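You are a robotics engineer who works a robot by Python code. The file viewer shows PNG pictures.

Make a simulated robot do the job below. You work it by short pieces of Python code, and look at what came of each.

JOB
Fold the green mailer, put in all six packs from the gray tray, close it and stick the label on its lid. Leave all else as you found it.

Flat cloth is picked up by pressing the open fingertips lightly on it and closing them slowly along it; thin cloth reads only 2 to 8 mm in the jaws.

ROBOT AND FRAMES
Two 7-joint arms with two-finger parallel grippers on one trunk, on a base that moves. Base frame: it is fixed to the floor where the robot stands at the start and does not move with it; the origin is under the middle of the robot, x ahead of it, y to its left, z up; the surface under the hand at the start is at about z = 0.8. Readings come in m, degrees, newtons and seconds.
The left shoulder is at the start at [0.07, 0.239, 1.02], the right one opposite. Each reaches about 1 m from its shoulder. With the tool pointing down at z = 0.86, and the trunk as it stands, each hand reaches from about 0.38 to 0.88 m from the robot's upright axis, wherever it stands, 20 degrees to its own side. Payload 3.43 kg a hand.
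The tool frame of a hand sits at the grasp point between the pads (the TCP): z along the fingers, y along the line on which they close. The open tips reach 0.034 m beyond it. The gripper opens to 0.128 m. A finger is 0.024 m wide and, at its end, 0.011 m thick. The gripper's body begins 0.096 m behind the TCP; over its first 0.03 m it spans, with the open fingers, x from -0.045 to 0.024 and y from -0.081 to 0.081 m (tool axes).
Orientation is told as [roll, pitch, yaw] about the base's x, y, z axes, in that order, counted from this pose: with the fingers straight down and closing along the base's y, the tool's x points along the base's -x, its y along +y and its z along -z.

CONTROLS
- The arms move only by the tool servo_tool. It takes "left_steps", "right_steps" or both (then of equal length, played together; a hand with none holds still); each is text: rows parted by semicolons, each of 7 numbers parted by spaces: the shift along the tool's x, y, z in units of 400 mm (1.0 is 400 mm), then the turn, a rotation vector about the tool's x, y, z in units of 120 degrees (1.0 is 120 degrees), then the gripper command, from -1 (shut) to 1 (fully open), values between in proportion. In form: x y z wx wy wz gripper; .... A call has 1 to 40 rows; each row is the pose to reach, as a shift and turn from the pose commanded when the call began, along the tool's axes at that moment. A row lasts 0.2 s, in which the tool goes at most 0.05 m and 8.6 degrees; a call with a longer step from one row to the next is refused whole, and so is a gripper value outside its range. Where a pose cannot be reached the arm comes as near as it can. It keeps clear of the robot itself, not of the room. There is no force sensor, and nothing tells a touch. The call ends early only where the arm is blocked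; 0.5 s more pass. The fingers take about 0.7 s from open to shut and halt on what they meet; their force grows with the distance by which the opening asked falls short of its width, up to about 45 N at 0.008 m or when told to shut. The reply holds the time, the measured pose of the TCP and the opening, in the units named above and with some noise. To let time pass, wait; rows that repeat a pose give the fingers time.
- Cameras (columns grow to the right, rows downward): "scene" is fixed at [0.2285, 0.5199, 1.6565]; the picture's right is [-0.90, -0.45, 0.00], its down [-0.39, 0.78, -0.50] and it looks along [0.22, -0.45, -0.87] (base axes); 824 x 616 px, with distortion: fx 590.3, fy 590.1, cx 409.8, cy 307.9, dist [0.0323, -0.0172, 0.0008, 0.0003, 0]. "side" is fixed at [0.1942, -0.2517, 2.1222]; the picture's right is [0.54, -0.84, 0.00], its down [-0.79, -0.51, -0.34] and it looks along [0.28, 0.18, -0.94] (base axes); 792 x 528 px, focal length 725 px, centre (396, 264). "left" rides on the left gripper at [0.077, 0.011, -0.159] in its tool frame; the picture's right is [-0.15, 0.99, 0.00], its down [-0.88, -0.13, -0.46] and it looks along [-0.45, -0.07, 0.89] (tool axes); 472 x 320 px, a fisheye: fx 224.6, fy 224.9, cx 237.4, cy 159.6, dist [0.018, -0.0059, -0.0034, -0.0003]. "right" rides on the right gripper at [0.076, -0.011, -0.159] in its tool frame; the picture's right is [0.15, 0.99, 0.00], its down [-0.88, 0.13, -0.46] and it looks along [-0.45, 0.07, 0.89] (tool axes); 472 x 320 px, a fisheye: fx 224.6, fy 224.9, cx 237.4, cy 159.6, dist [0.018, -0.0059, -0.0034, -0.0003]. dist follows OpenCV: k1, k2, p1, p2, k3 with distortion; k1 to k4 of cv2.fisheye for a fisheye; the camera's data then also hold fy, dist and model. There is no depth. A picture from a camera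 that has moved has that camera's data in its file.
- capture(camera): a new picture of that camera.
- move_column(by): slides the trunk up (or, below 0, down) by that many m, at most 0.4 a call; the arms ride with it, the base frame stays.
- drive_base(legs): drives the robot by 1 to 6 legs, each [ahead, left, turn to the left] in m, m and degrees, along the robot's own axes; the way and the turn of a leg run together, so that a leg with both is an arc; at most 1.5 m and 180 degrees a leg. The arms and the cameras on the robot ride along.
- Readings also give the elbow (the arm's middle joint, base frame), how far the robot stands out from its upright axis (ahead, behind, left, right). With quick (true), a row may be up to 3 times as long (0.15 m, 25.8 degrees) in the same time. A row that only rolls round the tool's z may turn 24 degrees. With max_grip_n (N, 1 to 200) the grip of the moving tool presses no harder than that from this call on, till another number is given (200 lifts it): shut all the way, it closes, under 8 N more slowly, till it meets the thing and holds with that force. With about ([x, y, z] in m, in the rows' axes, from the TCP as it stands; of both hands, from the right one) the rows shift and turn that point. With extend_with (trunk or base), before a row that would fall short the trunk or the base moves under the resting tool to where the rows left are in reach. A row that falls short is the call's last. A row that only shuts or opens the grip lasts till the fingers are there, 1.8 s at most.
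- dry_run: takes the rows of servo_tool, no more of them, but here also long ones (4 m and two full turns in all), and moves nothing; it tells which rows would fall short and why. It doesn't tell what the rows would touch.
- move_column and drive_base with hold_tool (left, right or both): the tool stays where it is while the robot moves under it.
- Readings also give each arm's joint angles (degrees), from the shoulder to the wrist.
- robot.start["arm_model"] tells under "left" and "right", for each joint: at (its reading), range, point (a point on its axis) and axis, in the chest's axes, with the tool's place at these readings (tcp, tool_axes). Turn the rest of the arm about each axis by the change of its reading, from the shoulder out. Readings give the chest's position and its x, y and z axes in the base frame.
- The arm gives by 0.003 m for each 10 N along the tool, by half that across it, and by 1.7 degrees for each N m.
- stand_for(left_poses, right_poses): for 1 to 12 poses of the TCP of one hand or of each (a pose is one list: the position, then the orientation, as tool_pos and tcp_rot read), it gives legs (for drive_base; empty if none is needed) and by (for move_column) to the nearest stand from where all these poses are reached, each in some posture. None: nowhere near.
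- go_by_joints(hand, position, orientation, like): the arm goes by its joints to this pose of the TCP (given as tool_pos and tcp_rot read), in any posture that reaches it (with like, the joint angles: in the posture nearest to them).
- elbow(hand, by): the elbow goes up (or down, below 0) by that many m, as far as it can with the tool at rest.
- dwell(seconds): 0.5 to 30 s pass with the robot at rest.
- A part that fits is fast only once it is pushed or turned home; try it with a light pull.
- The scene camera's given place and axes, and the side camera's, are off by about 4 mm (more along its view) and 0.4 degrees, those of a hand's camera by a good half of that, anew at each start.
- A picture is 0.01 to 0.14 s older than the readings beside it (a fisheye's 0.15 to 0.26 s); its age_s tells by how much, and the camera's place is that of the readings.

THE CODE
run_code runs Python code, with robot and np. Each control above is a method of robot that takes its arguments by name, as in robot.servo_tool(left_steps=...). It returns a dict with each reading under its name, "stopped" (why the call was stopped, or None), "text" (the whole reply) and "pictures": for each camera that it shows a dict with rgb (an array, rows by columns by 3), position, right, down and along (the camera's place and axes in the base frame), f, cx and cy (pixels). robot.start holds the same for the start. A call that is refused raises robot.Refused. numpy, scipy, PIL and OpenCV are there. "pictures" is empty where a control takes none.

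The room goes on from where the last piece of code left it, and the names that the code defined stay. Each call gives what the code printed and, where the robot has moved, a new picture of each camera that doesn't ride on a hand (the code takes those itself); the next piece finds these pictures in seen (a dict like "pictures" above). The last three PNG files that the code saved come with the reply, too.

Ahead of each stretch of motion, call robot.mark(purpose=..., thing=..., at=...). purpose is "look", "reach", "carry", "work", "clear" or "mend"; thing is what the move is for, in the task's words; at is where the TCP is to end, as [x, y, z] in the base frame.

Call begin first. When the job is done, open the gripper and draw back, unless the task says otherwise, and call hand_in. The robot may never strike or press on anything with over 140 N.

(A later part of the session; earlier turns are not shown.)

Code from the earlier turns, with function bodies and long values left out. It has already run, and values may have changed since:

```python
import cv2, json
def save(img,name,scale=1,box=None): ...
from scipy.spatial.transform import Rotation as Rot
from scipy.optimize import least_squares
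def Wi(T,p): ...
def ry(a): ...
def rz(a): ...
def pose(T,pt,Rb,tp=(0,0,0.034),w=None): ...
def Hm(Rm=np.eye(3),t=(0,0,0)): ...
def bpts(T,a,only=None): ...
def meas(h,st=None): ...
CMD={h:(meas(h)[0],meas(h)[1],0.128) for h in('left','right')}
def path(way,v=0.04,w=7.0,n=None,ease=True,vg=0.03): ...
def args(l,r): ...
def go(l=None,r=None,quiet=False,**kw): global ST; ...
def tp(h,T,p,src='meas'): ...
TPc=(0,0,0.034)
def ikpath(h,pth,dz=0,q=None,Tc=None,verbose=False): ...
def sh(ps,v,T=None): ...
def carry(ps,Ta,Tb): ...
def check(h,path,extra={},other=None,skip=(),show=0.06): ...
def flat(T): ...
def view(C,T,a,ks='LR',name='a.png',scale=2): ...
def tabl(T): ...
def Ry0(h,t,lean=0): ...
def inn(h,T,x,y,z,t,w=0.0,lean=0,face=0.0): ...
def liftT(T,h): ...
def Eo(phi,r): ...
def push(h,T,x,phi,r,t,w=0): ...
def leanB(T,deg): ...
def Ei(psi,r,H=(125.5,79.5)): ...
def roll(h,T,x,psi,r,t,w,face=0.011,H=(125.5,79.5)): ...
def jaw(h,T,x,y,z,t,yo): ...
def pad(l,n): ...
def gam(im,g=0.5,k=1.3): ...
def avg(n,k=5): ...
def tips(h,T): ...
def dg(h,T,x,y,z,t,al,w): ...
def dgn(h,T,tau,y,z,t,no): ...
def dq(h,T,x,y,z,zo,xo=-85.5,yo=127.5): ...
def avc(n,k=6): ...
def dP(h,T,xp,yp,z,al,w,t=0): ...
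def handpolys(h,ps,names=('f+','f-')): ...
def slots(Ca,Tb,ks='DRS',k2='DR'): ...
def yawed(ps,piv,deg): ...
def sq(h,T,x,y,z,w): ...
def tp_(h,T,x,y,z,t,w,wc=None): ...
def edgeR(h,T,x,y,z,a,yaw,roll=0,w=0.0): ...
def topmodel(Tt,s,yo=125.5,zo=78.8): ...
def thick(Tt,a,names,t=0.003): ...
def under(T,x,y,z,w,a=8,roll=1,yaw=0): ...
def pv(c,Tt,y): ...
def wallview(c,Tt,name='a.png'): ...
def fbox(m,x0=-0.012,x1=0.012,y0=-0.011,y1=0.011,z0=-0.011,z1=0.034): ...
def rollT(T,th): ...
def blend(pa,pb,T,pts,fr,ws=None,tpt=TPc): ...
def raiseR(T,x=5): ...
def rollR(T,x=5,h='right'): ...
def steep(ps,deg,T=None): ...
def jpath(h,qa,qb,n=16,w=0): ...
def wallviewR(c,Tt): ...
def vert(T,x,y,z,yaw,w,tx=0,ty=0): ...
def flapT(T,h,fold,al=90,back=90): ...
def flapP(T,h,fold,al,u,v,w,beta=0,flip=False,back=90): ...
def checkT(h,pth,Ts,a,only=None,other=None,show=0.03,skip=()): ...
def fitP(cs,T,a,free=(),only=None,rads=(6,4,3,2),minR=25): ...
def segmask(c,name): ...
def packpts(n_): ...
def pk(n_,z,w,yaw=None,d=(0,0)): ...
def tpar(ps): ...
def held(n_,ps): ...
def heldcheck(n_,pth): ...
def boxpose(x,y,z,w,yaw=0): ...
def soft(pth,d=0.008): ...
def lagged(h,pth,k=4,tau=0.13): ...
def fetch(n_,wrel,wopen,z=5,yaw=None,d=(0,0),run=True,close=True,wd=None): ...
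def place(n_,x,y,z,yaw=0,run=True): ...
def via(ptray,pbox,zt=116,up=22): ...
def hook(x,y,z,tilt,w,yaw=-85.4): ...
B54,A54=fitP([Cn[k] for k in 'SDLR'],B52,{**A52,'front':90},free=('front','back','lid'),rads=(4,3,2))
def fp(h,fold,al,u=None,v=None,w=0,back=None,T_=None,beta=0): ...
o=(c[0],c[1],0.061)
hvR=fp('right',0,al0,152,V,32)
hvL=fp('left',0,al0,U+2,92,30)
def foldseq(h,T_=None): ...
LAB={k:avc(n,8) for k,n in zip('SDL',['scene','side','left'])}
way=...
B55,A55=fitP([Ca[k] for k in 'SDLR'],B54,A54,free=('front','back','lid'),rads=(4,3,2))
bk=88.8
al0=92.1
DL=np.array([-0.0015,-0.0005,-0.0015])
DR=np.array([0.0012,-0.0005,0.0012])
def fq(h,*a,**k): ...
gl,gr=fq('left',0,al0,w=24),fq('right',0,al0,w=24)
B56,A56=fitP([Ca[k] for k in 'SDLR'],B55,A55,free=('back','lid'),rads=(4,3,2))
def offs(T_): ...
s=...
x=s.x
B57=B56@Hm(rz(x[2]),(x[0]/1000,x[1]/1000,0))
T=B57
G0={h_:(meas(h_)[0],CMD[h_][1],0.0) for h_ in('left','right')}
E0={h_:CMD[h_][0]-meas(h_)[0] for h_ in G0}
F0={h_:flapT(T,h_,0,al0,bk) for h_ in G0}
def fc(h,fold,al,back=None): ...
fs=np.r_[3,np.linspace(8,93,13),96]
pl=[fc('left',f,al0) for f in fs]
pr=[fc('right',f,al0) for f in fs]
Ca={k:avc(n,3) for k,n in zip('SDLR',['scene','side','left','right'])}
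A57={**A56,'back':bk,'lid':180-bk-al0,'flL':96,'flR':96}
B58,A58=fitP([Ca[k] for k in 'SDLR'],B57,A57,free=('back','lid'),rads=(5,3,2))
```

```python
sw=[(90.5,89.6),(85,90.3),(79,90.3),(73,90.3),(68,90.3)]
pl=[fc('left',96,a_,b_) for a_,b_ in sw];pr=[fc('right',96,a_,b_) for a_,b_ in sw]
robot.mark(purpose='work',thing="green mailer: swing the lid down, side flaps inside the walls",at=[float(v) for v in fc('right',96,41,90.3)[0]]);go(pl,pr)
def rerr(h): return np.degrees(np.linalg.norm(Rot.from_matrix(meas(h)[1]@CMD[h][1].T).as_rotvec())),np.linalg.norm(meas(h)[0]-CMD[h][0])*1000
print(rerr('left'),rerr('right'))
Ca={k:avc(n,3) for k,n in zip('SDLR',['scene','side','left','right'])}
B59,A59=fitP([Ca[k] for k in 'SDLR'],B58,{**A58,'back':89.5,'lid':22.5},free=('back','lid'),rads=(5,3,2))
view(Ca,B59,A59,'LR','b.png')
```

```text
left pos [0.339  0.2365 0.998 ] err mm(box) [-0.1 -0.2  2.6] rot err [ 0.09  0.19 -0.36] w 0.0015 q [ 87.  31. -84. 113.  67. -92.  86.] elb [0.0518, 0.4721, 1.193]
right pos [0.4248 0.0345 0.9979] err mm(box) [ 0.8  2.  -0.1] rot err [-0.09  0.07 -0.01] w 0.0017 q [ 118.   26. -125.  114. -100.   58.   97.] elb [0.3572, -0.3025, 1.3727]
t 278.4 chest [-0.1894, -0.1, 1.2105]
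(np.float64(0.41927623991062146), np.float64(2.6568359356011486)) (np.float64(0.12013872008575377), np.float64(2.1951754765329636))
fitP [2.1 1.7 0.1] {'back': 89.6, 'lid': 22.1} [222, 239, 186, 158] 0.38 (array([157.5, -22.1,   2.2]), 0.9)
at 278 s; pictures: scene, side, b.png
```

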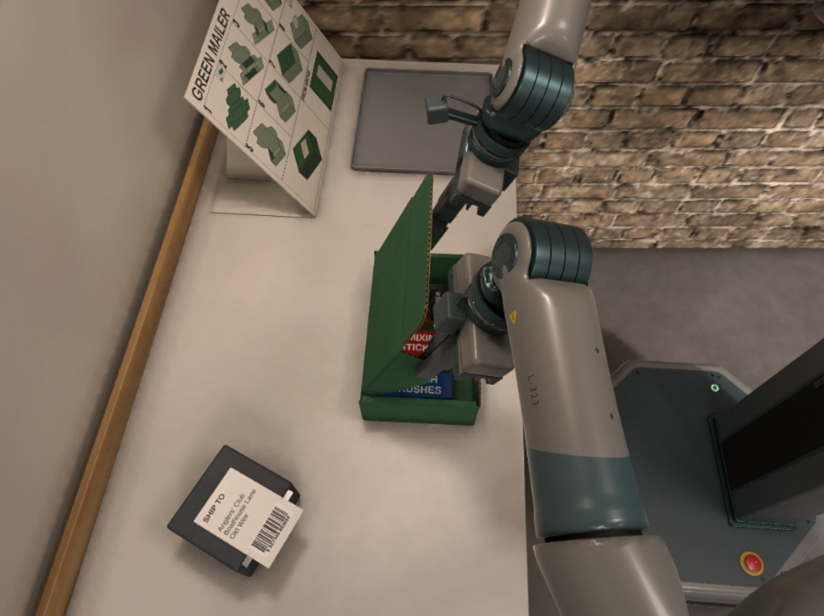

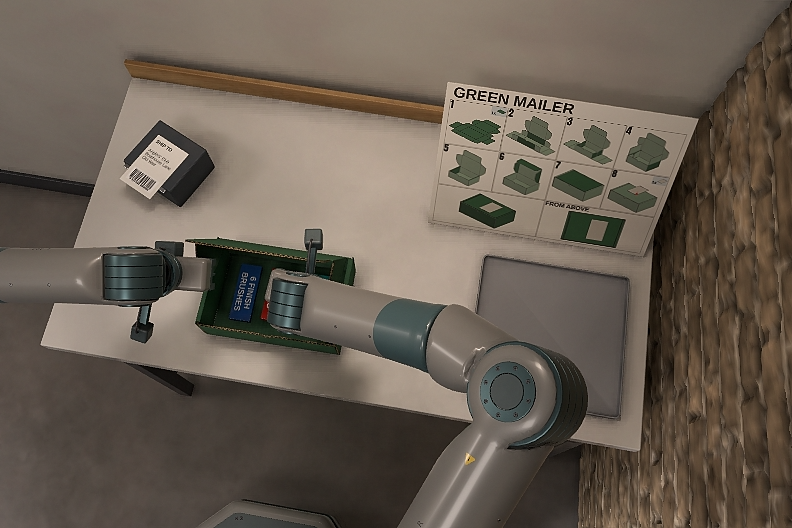

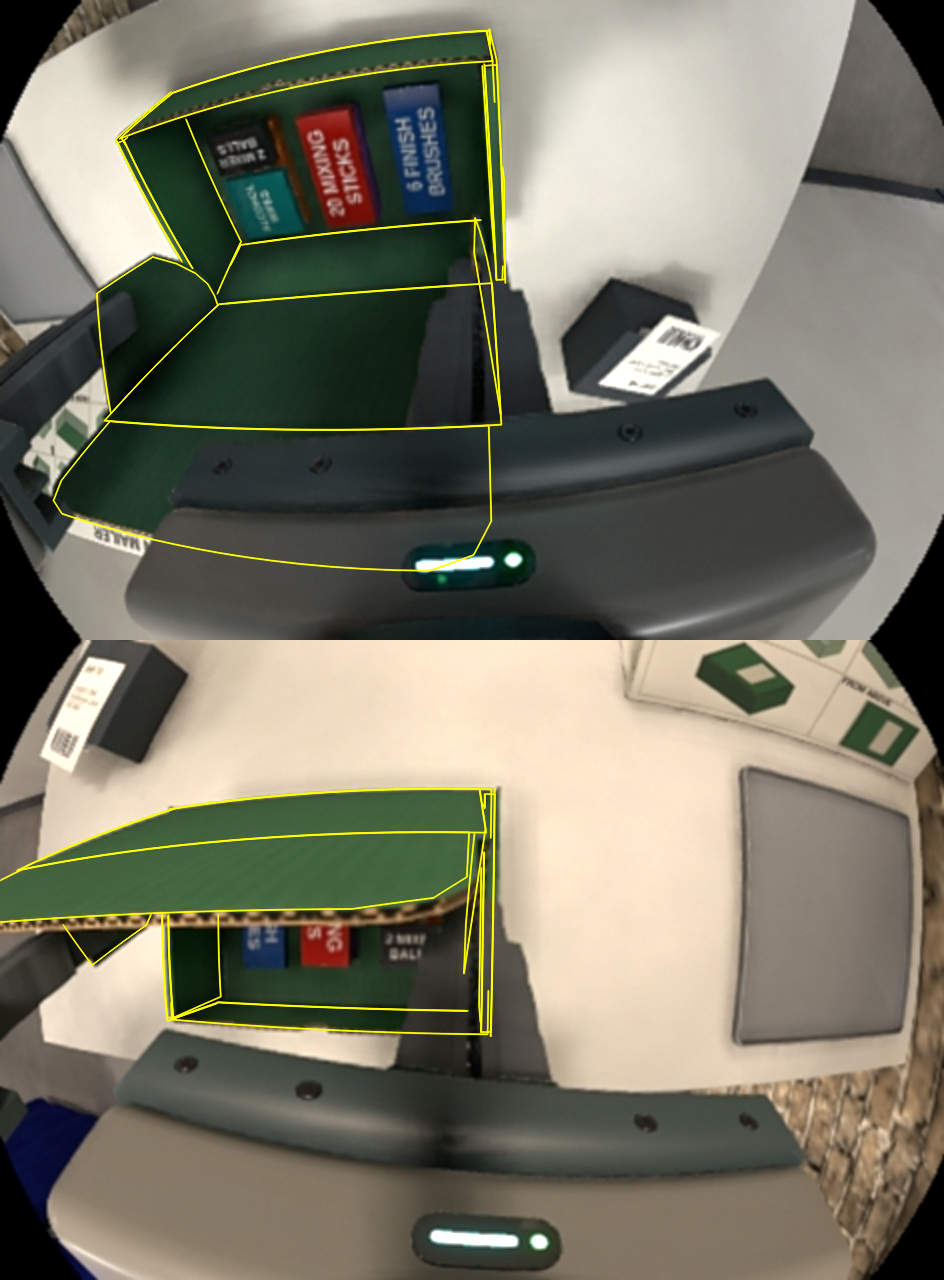

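```python
sw=[(63,90.3),(56.5,90.3),(50,90.3),(44,90.3),(40,90.3)]
pl=[fc('left',96,a_,b_) for a_,b_ in sw];pr=[fc('right',96,a_,b_) for a_,b_ in sw]
t_=robot.dry_run(**args(pl,pr))['text'];print(t_)
for h_,p_ in(('left',pl),('right',pr)): check(h_,p_,bpts(B59,A59,only=['front','oL','oR','sL','sR']),show=0.04)
if t_.startswith('every'):
    go(pl,pr);print(rerr('left'),rerr('right'))
    Ca={k:avc(n,3) for k,n in zip('SDLR',['scene','side','left','right'])}
    B60,A60=fitP([Ca[k] for k in 'SDLR'],B59,{**A59,'back':90,'lid':50},free=('back','lid'),rads=(5,3,2))
    view(Ca,B60,A60,'LR','b.png')
```

```text
every row is in reach
left {'oL': (0.0231, 'f+', 4), 'sL': (0.0224, 'f+', 4)}
right {'oR': (0.025, 'f+', 4), 'sR': (0.0246, 'f+', 4)}
left pos [0.2976 0.2203 0.9378] err mm(box) [-1.5  1.1  1.7] rot err [ 0.17  0.33 -0.02] w 0.0015 q [ 77.  31. -98. 133.  23. -98. 106.] elb [0.0385, 0.4728, 1.1221]
right pos [0.3848 0.0176 0.9392] err mm(box) [1.1 2.3 0.7] rot err [-0.15  0.08  0.19] w 0.0017 q [ 102.   25. -128.  134. -153.   84.  132.] elb [0.3904, -0.2829, 1.2715]
t 280.0 chest [-0.1915, -0.1007, 1.2108]
(np.float64(0.36883641390283806), np.float64(2.4915569400738384)) (np.float64(0.2531516268437679), np.float64(2.640403500672981))
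fitP [-0.1 -0.2 -0.2] {'back': 88.6, 'lid': 50.8} [186, 194, 180, 133] 0.54 (array([157.4, -22.3,   2.2]), 0.7)
at 280 s; pictures: scene, side, b.png
```

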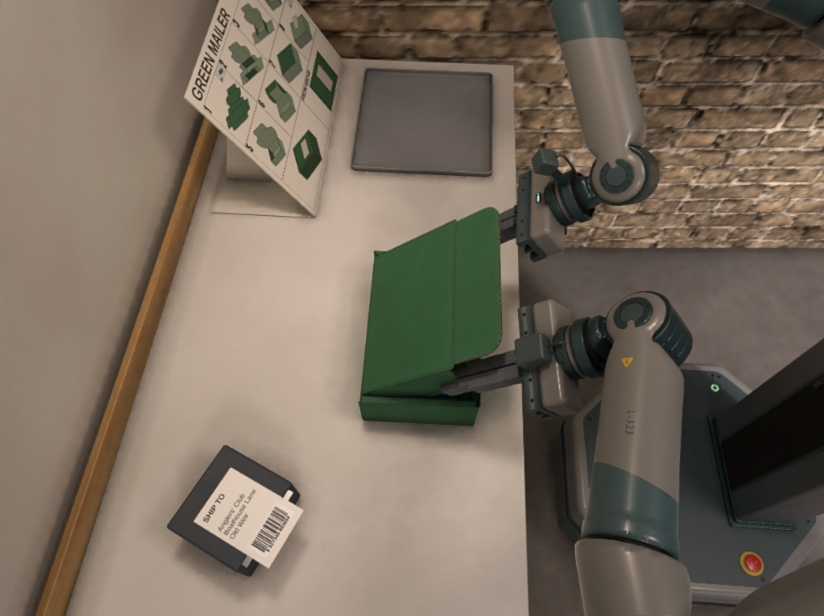

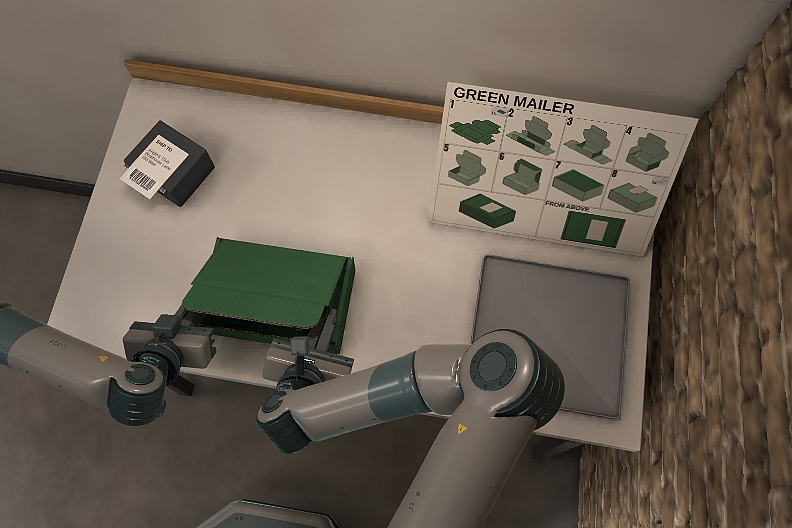

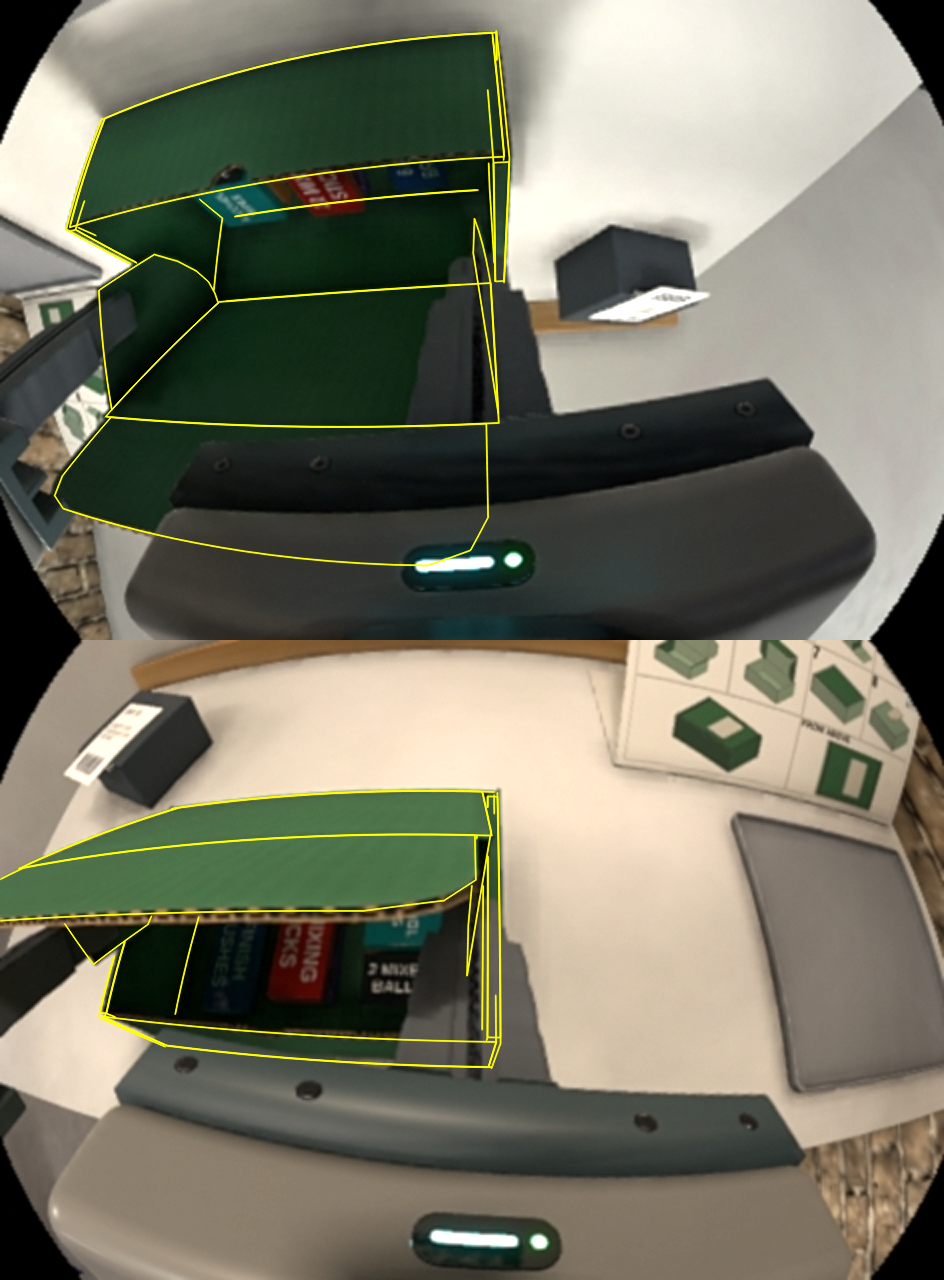

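```python
LAB['L3']=Ca['L'];LAB['R3']=Ca['R'];T=B60;bk=89.0
A60.update(flL=90,flR=90,back=89,lid=50.5)
def tuckT(T_,al,f,back=None):
    back=bk if back is None else back
    return T_@Hm(ry(-back),(0.082,0,-0.0007))@Hm(ry(-(180-al-back)),(0.079,0,0))@Hm(ry(-f),(0.159,0,0))
def tuckP(T_,al,f,a,y,w,n=0,back=None):
    xx=np.array([-1.,0,0]);zz=np.array([0,1.,0]);return pose(tuckT(T_,al,f,back),(a/1000,y/1000,n/1000),np.stack([xx,np.cross(zz,xx),zz],1),TPc,w/1000)
def outp(h,u,dy,w):
    s=1 if h=='left' else -1;return sh(fp(h,95,40.3,u,47,w,back=bk,T_=T),(0,s*dy/1000,0),T)
hvR=tuckP(T,43,0,46,-150,34)
r1,r2=outp('right',110,4,20),outp('right',168,7,20)
wR=[r1,outp('right',140,4.5,20),r2]+blend(r2,hvR,T,[(-85,-165,168),(-72,-185,200)],[0.2,0.65],ws=[24,30])+[hvR]
pr=[r1]+path(wR,v=0.04,w=8.2)
l1,l2=outp('left',110,4,20),outp('left',168,7,20);hvL=vert(T,106,15,36,0,110)
wL=[l1,outp('left',140,4.5,20),l2]+blend(l2,hvL,T,[(-70,185,160),(20,205,150),(105,150,110),(114,60,55)],[0.12,0.55,0.92,1],ws=[26,45,70,100])+[hvL]
pl=[l1]+path(wL,v=0.045,w=8.2);print(len(pl),len(pr))
n=max(len(pl),len(pr));pl=[l1]+path(wL,n=n-1);pr=[r1]+path(wR,n=n-1)
ll,lr=lagged('left',pl),lagged('right',pr)
for a_ in (38,50,62):
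    Aa={**A60,'lid':180-bk-a_};check('left',ll[4:],bpts(T,Aa),other=lr[4:],show=0.02);check('right',lr[4:],bpts(T,Aa),show=0.02)
seqR=[tuckP(T,43,0,46,-86,30)]+[tuckP(T,43,f,46,-86,0) for f in (20,40,60,80,92)]
print(robot.dry_run(**args(pl,pr))['text'])
q=ikpath('right',pr);ikpath('right',path(seqR),q=q);ikpath('left',pl)
```

```text
14 19
left {'back': (0.0107, 'f+', 78), 'lid': (0.0107, 'f+', 78), 'tuck': (0.0101, 'body', 0), 'beL': (0.0181, 'f+', 65), 'flL': (0.0073, 'f+', 0), 'oL': (0.0186, 'f+', 64)}
right {'tuck': (0.013, 'body', 0), 'flR': (0.0067, 'f-', 6)}
left {'back': (0.0107, 'f+', 78), 'lid': (0.0107, 'f+', 78), 'beL': (0.0181, 'f+', 65), 'flL': (0.0082, 'f+', 0), 'oL': (0.0186, 'f+', 64)}
right {'flR': (0.0069, 'f-', 5)}
left {'back': (0.0107, 'f+', 78), 'lid': (-0.0012, 'cam', 78), 'tuck': (-0.0044, 'cam', 78), 'beL': (0.0181, 'f+', 65), 'flL': (0.0116, 'f+', 0), 'oL': (0.0186, 'f+', 64)}
right {'flR': (0.0118, 'f-', 0)}
every row is in reach
right dz 0 err 0.53 margins [53. 48. 18.  1. 11. 28. 40.] elbow zmin 1.128 last q [ 71.  59. -92.  94.   1.  56.  22.]
right dz 0 err 0.0 margins [100.  73.  56.  45. 146.  63. 111.] elbow zmin 1.024 last q [ 49.  50. -68.  91. -18.  52. -61.]
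left dz 0 err 0.0 margins [82. 26. 49.  1. 80. 11. 64.] elbow zmin 1.123 last q [ 81.   3. -89.  50.  83. -85.  47.]
at 280 s; pictures: scene, side
```

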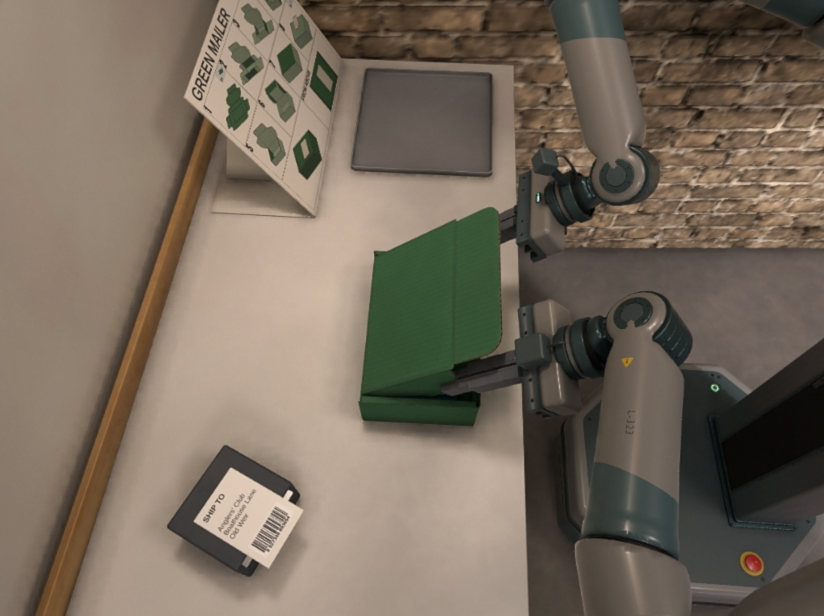

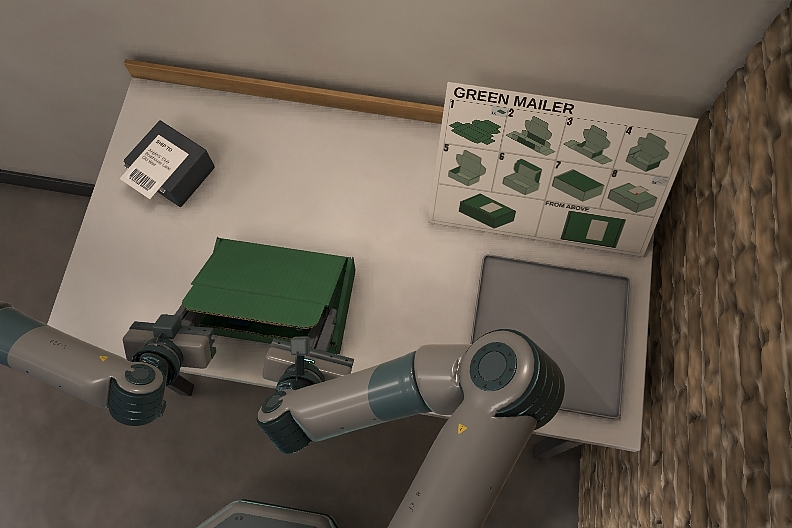

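```python
r2=outp('right',157,8,20);l2=outp('left',157,8,20)
wR=[r1,outp('right',135,4.5,20),r2]+blend(r2,hvR,T,[(-75,-168,162),(-70,-185,198)],[0.2,0.65],ws=[24,30])+[hvR]
wL=[l1,outp('left',135,4.5,20),l2]+blend(l2,hvL,T,[(-62,185,152),(20,205,146),(105,150,110),(114,60,55)],[0.12,0.55,0.92,1],ws=[26,45,70,100])+[hvL]
pl=[l1]+path(wL,n=17);pr=[r1]+path(wR,n=18);pl=pad(pl,len(pr))
ll,lr=lagged('left',pl),lagged('right',pr)
for a_ in (38,50):
    Aa={**A60,'lid':180-bk-a_};check('left',ll[4:],bpts(T,Aa),other=lr[4:],show=0.02);check('right',lr[4:],bpts(T,Aa),show=0.02)
t_=robot.dry_run(**args(pl,pr))['text'];print(t_)
k=9
robot.mark(purpose='reach',thing="green mailer: the lid's front tuck flap (left hand goes behind the box as a stop)",at=[float(v) for v in hvR[0]]);go(pl[:k],pr[:k])
Ca={k_:avc(n,3) for k_,n in zip('SDLR',['scene','side','left','right'])}
best=None
B61,A61=fitP([Ca[k_] for k_ in 'SDLR'],B60,A60,free=('back','lid'),rads=(14,8,4,2))
view(Ca,B61,A61,'LR','b.png')
```

```text
left {'back': (0.0106, 'f+', 78), 'lid': (0.0106, 'f+', 78), 'tuck': (0.0102, 'body', 0), 'beL': (0.0179, 'f+', 61), 'flL': (0.0066, 'f-', 7), 'oL': (0.0187, 'f+', 60)}
right {'tuck': (0.013, 'body', 0), 'flR': (0.0026, 'f-', 6)}
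left {'back': (0.0106, 'f+', 78), 'lid': (0.0106, 'f+', 78), 'tuck': (0.0197, 'body', 32), 'beL': (0.0179, 'f+', 61), 'flL': (0.0069, 'f-', 7), 'oL': (0.0187, 'f+', 60)}
right {'flR': (0.0029, 'f-', 6)}
every row is in reach
left pos [0.3244 0.3339 0.9817] err mm(box) [-0.8  1.5  1.9] rot err [ 0.01 -0.24  0.06] w 0.0457 q [ 88.  42. -88. 112.  68. -83.  73.] elb [-0.0172, 0.5239, 1.1968]
right pos [ 0.4002 -0.0732  1.0072] err mm(box) [1.3 1.9 0.4] rot err [-0.24 -0.23 -0.35] w 0.0268 q [ 112.   63. -122.  128. -100.   32.   87.] elb [0.3043, -0.5527, 1.2753]
t 283.6 chest [-0.1899, -0.1023, 1.2077]
fitP [ 0.2 -0.6  0.2] {'back': 89.2, 'lid': 56.4} [82, 214, 123, 90] 0.36 (array([157.5, -22.9,   2.2]), 0.9)
at 284 s; pictures: scene, side, b.png
```

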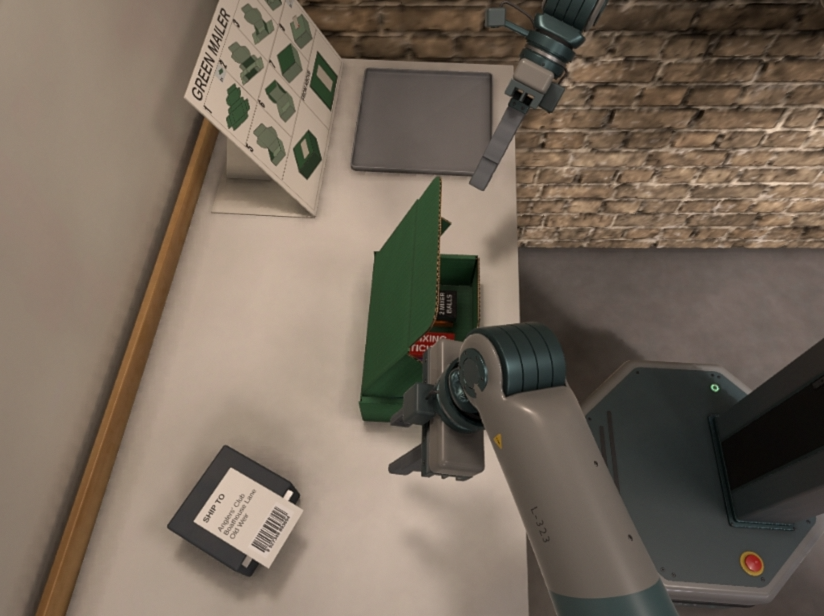

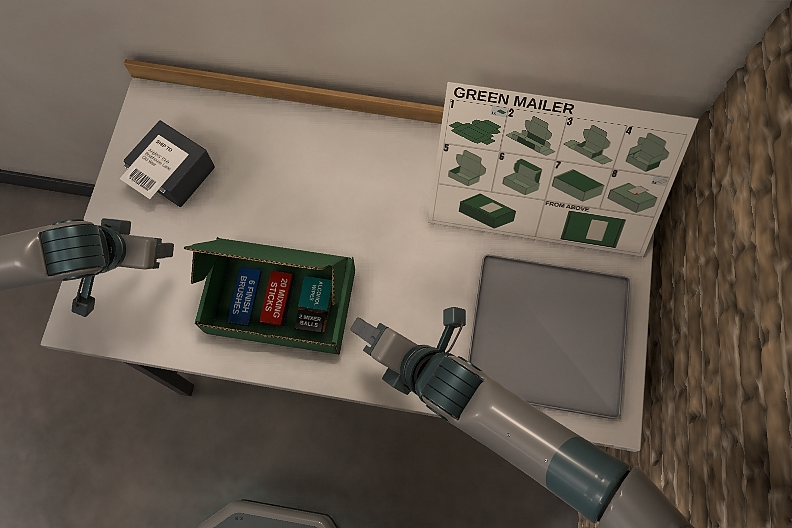

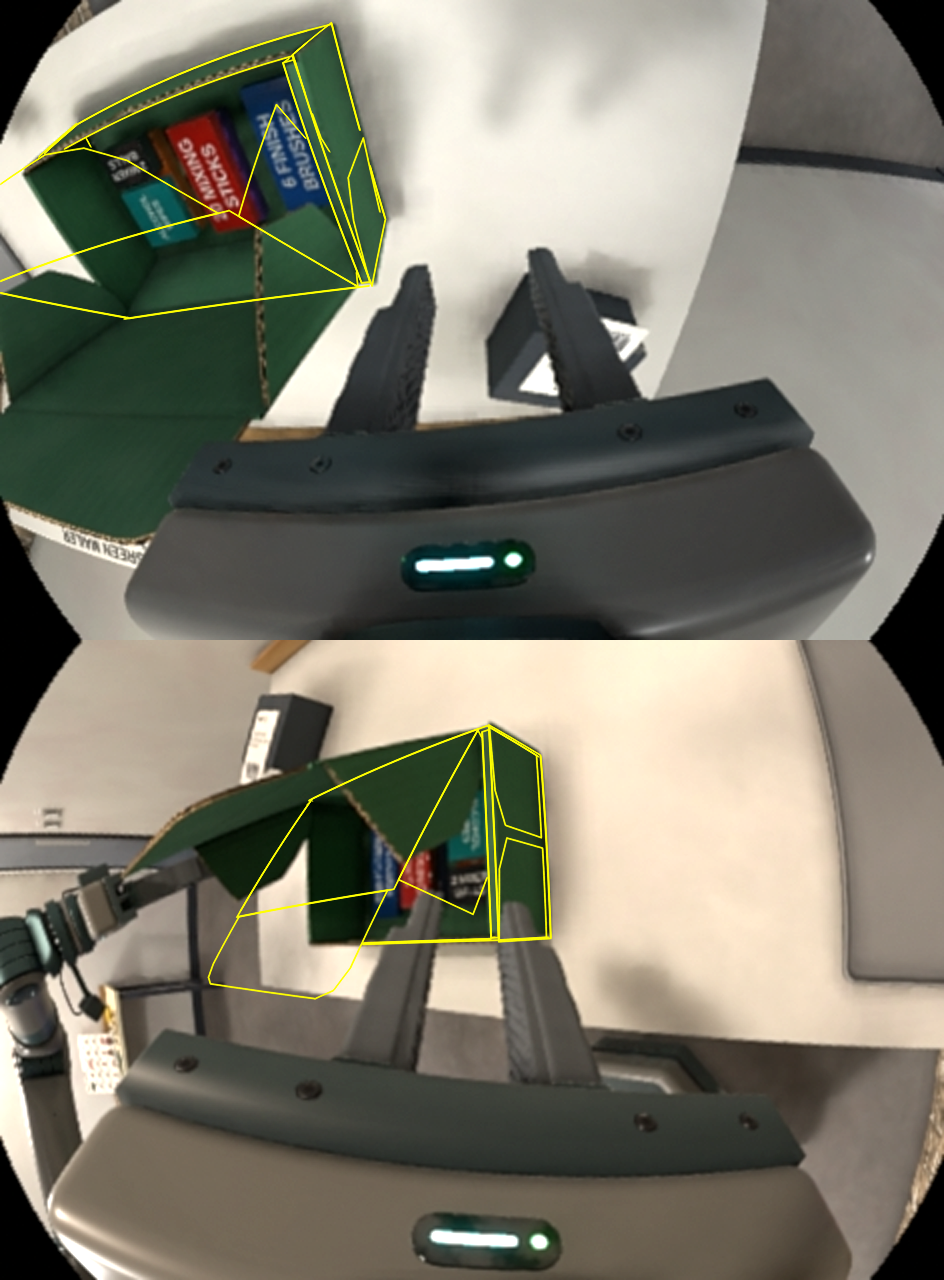

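```python
B61,A61=fitP([Ca[k_] for k_ in 'SDLR'],B60,{**A60,'lid':26},free=('back','lid','flL','flR','tuck'),rads=(10,6,4,2))
view(Ca,B61,A61,'LR','b.png')
save(np.hstack([cv2.resize(gam(Ca['L']['rgb'],0.6,1.3)[90:190,120:220],None,fx=8,fy=8,interpolation=cv2.INTER_CUBIC),cv2.resize(gam(Ca['R']['rgb'],0.6,1.3)[30:130,170:270],None,fx=8,fy=8,interpolation=cv2.INTER_CUBIC)]),'a.png')
```

```text
fitP [ 0.3 -0.8  0.2] {'back': 89.3, 'lid': 25.7, 'flL': 85.3, 'flR': 83.3, 'tuck': -1.5} [193, 291, 207, 232] 0.41 (array([157.6, -23.1,   2.2]), 0.9)
at 284 s; pictures: b.png, a.png
```

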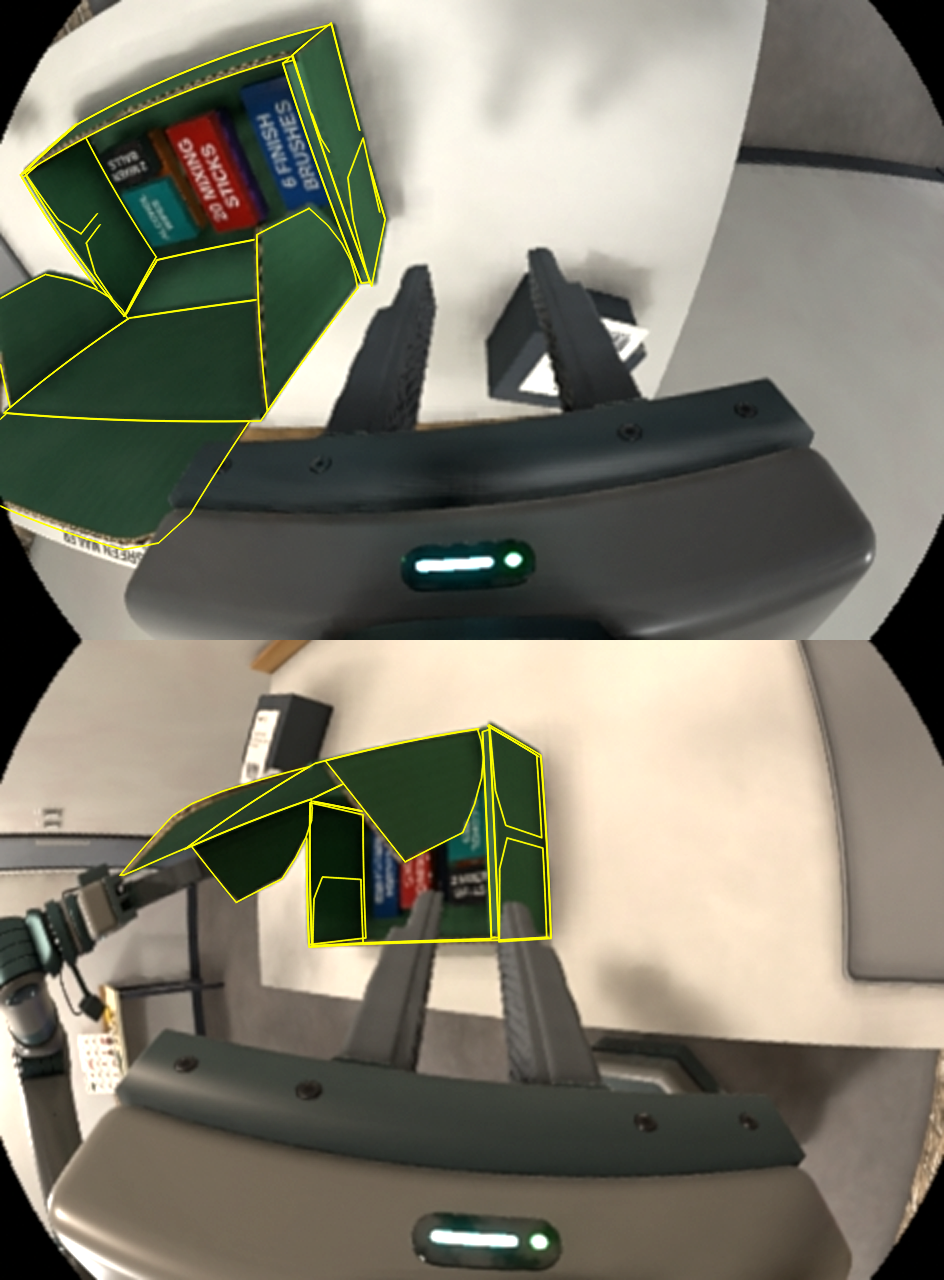

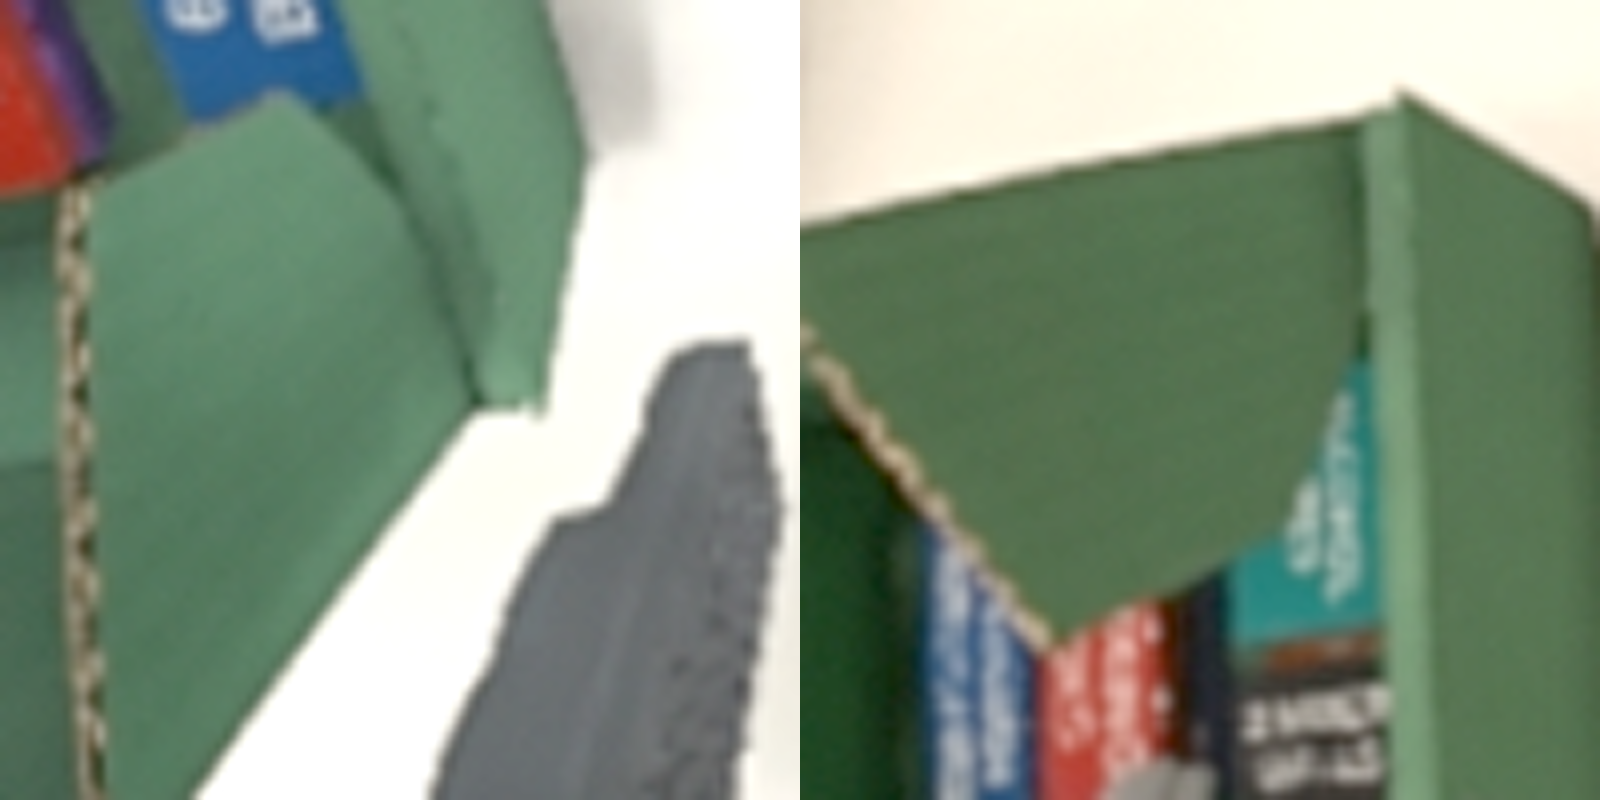

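```python
T=B61;bk=A61['back'];al1=180-bk-A61['lid']
hvR=tuckP(T,al1,-1,46,-138,32)
wR=[CMD['right']]+blend(CMD['right'],hvR,T,[(-38,-182,236)],[0.55],ws=[30])+[hvR]
wtL=vert(T,112,222,92,0,70,tx=-4)
wL=[CMD['left']]+blend(CMD['left'],wtL,T,[(75,222,128)],[0.6],ws=[58])+[wtL]
pr=path(wR,v=0.04,w=8.2);pl=pad(path(wL,v=0.035,w=6),len(pr));print(len(pr))
ll,lr=lagged('left',pl),lagged('right',pr)
c1=check('left',ll,bpts(T,A61),other=lr,show=0.04);c2=check('right',lr,bpts(T,A61),show=0.04)
def rollseq(T_): return [tuckP(T_,a_,f,46,-86,0) for a_,f in((65,0),(55,0),(44,0),(44,20),(42,40),(39,60),(36,78),(34,90))]
t_=robot.dry_run(**args(pl,pr))['text'];print(t_);q=ikpath('right',pr);ikpath('right',path(rollseq(T)),q=q)
bsL=vert(T,96.5,15,58,0,110,tx=-4);print(robot.dry_run(**args(pl+[vert(T,112,100,62,0,100,tx=-4),bsL],None))['text'])
for a_ in (44,57,60): check('left',[bsL],bpts(T,{**A61,'lid':180-bk-a_}),show=0.04)
```

```text
12
left {'label': (0.0295, 'f+', 35), 'tuck': (0.0155, 'body', 0)}
right {'tuck': (0.032, 'f-', 53)}
every row is in reach
right dz 0 err 0.0 margins [59. 76. 27. 20. 75. 56. 93.] elbow zmin 1.144 last q [ 77.  53. -92.  84.   1.  59.  51.]
right dz 0 err 0.0 margins [ 94.  71.  56.  45. 139.  61. 107.] elbow zmin 0.991 last q [ 42.  48. -60.  91. -25.  54. -65.]
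every row is in reach
left {'back': (0.0019, 'f-', 0), 'lid': (0.003, 'f+', 0), 'flL': (0.0348, 'f+', 0), 'sL': (0.0386, 'f+', 0), 'iL': (0.0385, 'f+', 0)}
left {'back': (0.0019, 'f-', 0), 'lid': (0.003, 'f+', 0), 'tuck': (0.0258, 'cam', 0), 'flL': (0.0334, 'f+u', 0), 'sL': (0.0386, 'f+', 0), 'iL': (0.0385, 'f+', 0)}
left {'back': (0.0019, 'f-', 0), 'lid': (0.003, 'f+', 0), 'tuck': (0.0162, 'cam', 0), 'flL': (0.0329, 'f+u', 0), 'sL': (0.0386, 'f+', 0), 'iL': (0.0385, 'f+', 0)}
at 284 s; pictures: scene, side
```

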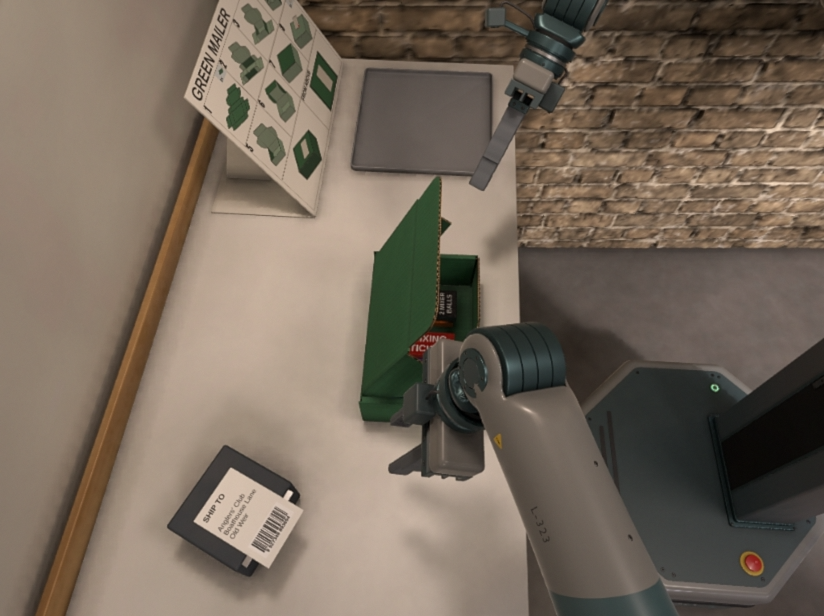

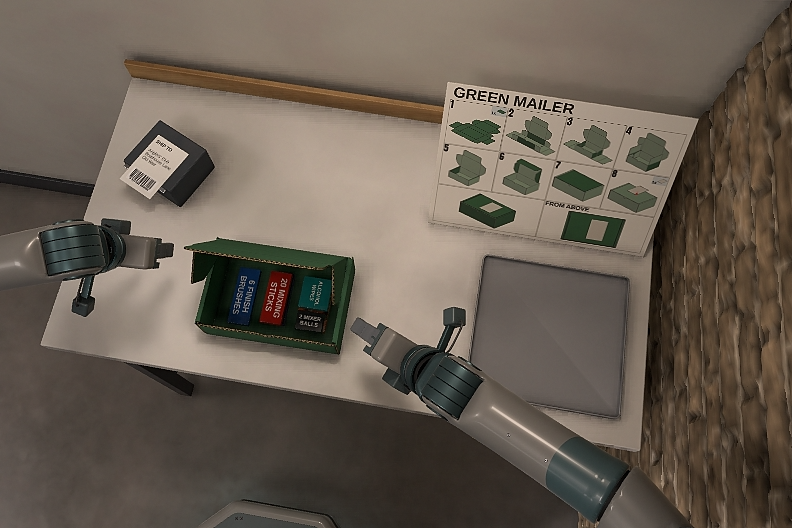

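```python
wtL=vert(T,112,186,100,0,70,tx=-4)
wL=[CMD['left']]+blend(CMD['left'],wtL,T,[(70,210,130)],[0.6],ws=[58])+[wtL]
pl=pad(path(wL,v=0.035,w=6),len(pr));c1=check('left',lagged('left',pl),bpts(T,A61),other=lr,show=0.04)
go(pl,pr)
Ca={k_:avc(n,4) for k_,n in zip('SDLR',['scene','side','left','right'])}
B62,A62=fitP([Ca[k_] for k_ in 'SDLR'],B61,A61,free=('back','lid','flL','flR','tuck'),rads=(5,3,2))
view(Ca,B62,A62,'LR','b.png')
print(tp('right',tuckT(B62,180-A62['back']-A62['lid'],A62['tuck'],A62['back']),TPc))
```

```text
left {'back': (0.0323, 'f-', 32), 'lid': (0.0348, 'f-', 30), 'tuck': (0.0155, 'body', 0), 'beL': (0.0344, 'f-', 33), 'flL': (0.0348, 'f-', 27), 'oL': (0.0309, 'f-', 33), 'sL': (0.0333, 'f-', 29), 'iL': (0.0366, 'f-', 31)}
left pos [0.425  0.3585 0.9383] err mm(box) [-1.6  1.5  1.9] rot err [-0.22  0.18 -0.11] w 0.0697 q [ 87.  21. -88.  60.  90. -92.  39.] elb [0.1026, 0.4209, 1.1878]
right pos [ 0.4658 -0.0151  1.0652] err mm(box) [ 2.4  1.6 -1.6] rot err [ 0.02 -0.24 -0.22] w 0.0321 q [ 80.  53. -95.  85.   4.  59.  49.] elb [0.345, -0.4855, 1.1526]
t 286.6 chest [-0.1897, -0.1016, 1.2075]
fitP [-0.1  0.5 -0.1] {'back': 89.4, 'lid': 25.3, 'flL': 86.8, 'flR': 82.7, 'tuck': -0.4} [222, 289, 134, 104] 0.43 (array([157.6, -22.6,   2.2]), 0.8)
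[  43.2 -137.1   -1.3]
at 287 s; pictures: scene, side, b.png
```

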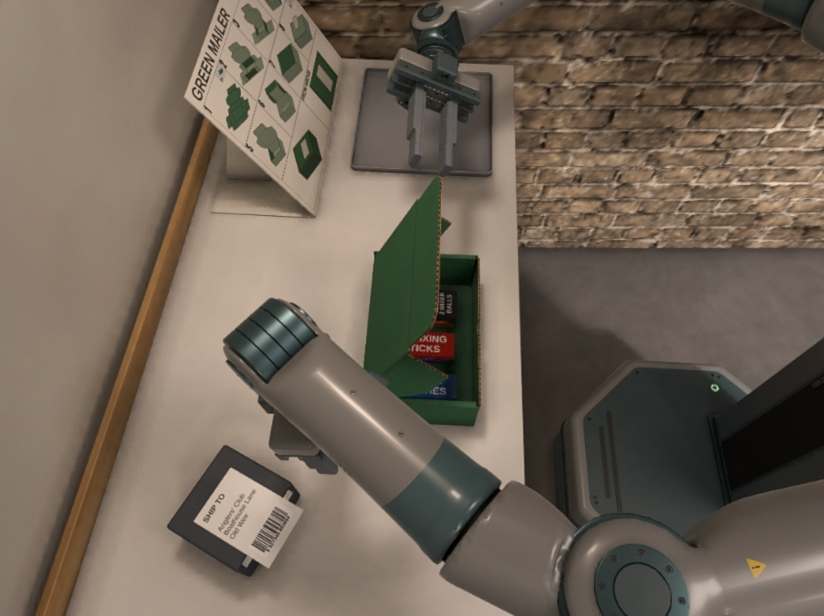

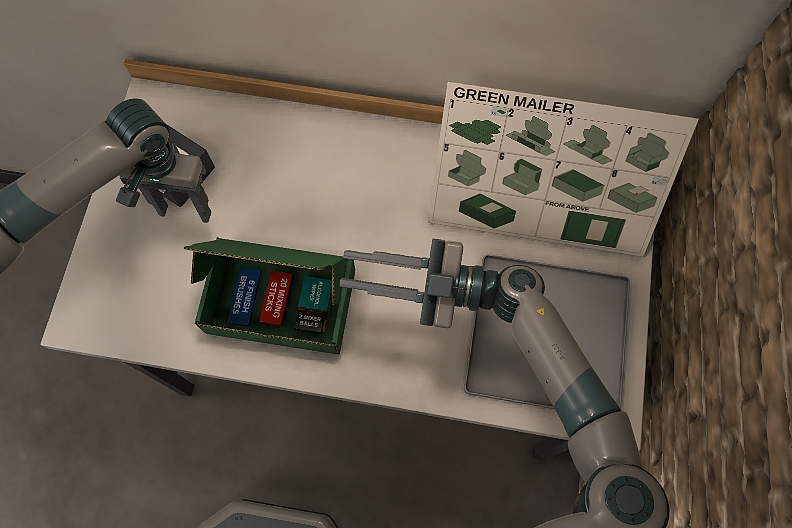

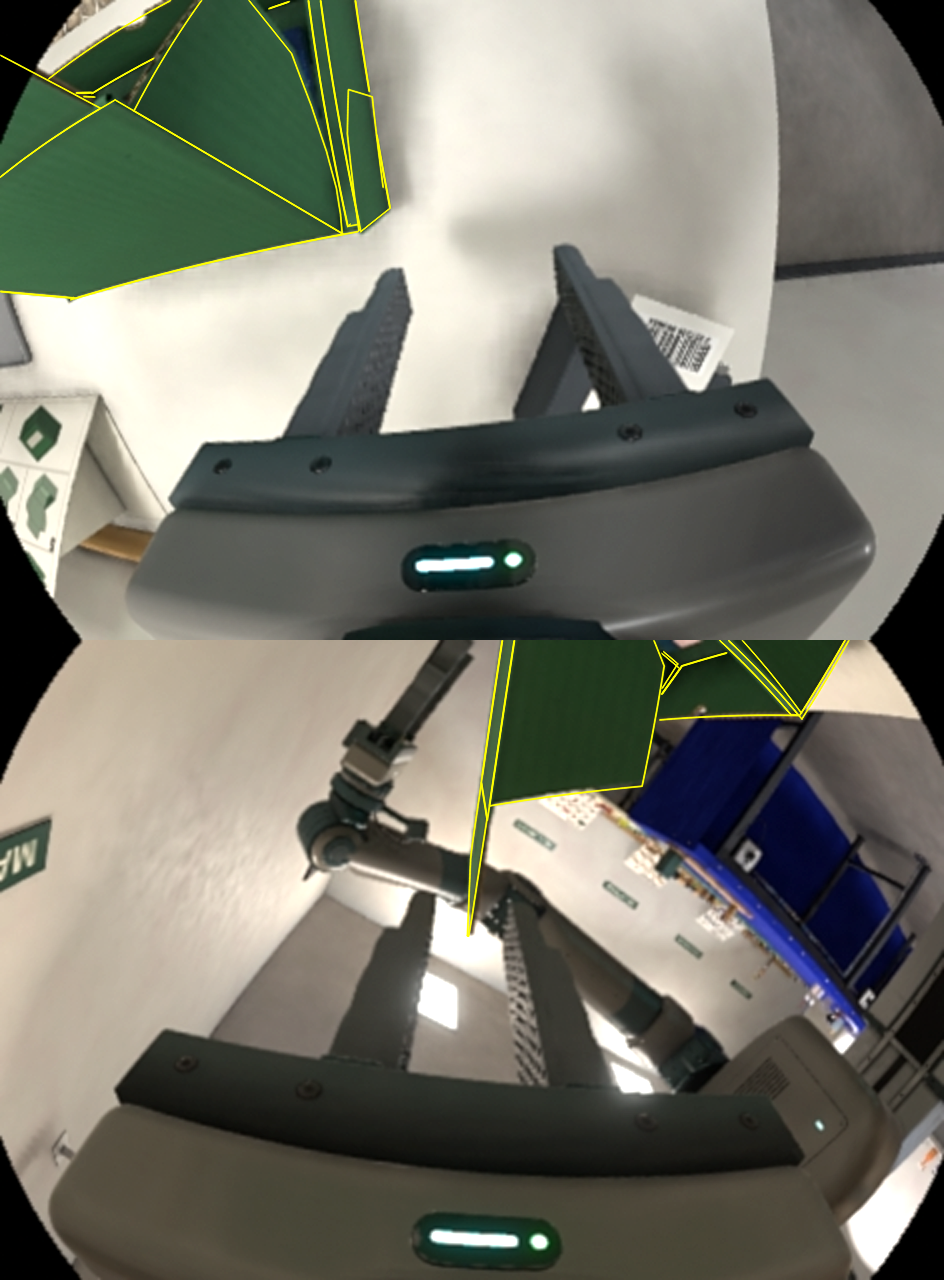

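```python
T=B62;bk=A62['back'];al1=180-bk-A62['lid'];ER=CMD['right'][0]-meas('right')[0]
g=tuckP(T,al1,-0.4,46,-85,24,n=0.3);g=(g[0]+ER,g[1],g[2])
pr=path([CMD['right'],g],n=3)+[(g[0],g[1],0.0)]
robot.mark(purpose='reach',thing="green mailer: the lid's front tuck flap",at=[float(v) for v in g[0]]);go(None,pr)
Ft0=tuckT(T,al1,-0.4);print(tp('right',Ft0,TPc))
m=meas('right');Gt=(m[0],CMD['right'][1],0.0);ER=CMD['right'][0]-m[0]
# the lid has followed the pinch: take its angle from the finger tips
nn=tp('right',Ft0,TPc)[2];al1-=np.degrees(nn/205);Ft0=tuckT(T,al1,-0.4);print(al1,tp('right',Ft0,TPc))
def tc(al,f,back=None,T_=None):
    p_=carry(Gt,Ft0,tuckT(T if T_ is None else T_,al,f,back));return (p_[0]+ER,p_[1],0.0)
if 0.0005<m[2]<0.004:
    EL=CMD['left'][0]-meas('left')[0]
    b0=vert(T,104,15,58,0,110,tx=-4);b0=(b0[0]+EL,b0[1],b0[2])
    pl=[CMD['left']]*1+path([CMD['left'],vert(T,113,110,74,0,95,tx=-4),vert(T,110,35,60,0,108,tx=-4),b0],v=0.04,vg=0.02)
    pr=pad([tc(a_,-0.4) for a_ in (62,56,50,46,44)],len(pl))
    checkT_=[check('left',[p_],bpts(T,{**A62,'lid':180-bk-a_}),show=0.012) for p_,a_ in zip(pl,pad([65,62,56,50,46,44],len(pl)))]
    robot.mark(purpose='work',thing="green mailer: lower the lid by its tuck flap, left hand behind the box as a stop",at=[float(v) for v in pr[-1][0]]);go(pl,pr)
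    Ca={k_:avc(n,4) for k_,n in zip('SDLR',['scene','side','left','right'])}
    B63,A63=fitP([Ca[k_] for k_ in 'SDLR'],B62,{**A62,'lid':180-bk-44,'flL':88,'flR':88},free=('back','lid','flL','flR','tuck'),rads=(5,3,2))
    view(Ca,B63,A63,'LR','b.png');print(tp('left',B63,(0.012,0.06,0.034)),tp('left',B63,(0.012,-0.06,0.034)))
```

```text
left pos [0.4249 0.3588 0.9382] err mm(box) [-1.6  1.8  1.8] rot err [-0.22  0.18 -0.11] w 0.0697 q [ 87.  21. -88.  60.  90. -92.  39.] elb [0.1026, 0.4209, 1.1878]
right pos [0.4411 0.0314 1.0685] err mm(box) [ 1.   1.9 -0.2] rot err [ 0.03  0.1  -0.19] w 0.0015 q [ 79.  50. -94.  89.   3.  52.  49.] elb [0.3534, -0.465, 1.148]
t 288.0 chest [-0.1898, -0.1013, 1.2076]
[ 47.9 -84.6   0.8]
65.07490079066027 [ 47.9 -84.6   0. ]
left {}
left {}
left {}
left {}
left {}
left {}
left {'back': (0.0108, 'f+', 0)}
left pos [0.4898 0.2001 0.8942] err mm(box) [0.2 3.3 1.6] rot err [-0.21  0.08  0.11] w 0.1101 q [ 84.   2. -90.  45.  89. -88.  44.] elb [0.1727, 0.2945, 1.1622]
right pos [0.3833 0.0059 1.0239] err mm(box) [-0.5  1.6 -0.9] rot err [ 0.23 -0.21 -0.21] w 0.0015 q [ 69.  55. -88. 100.  -2.  46.  26.] elb [0.3244, -0.5068, 1.1116]
t 290.2 chest [-0.1899, -0.102, 1.2082]
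fitP [-0.6  0.7  0.2] {'back': 89.7, 'lid': 45.7, 'flL': 88.0, 'flR': 83.5, 'tuck': 2.5} [138, 229, 106, 99] 0.28 (array([157. , -21.9,   2.2]), 1.0)
[94.6 75.1 58.4] [ 94.4 -44.9  58.9]
at 290 s; pictures: scene, side, b.png
```

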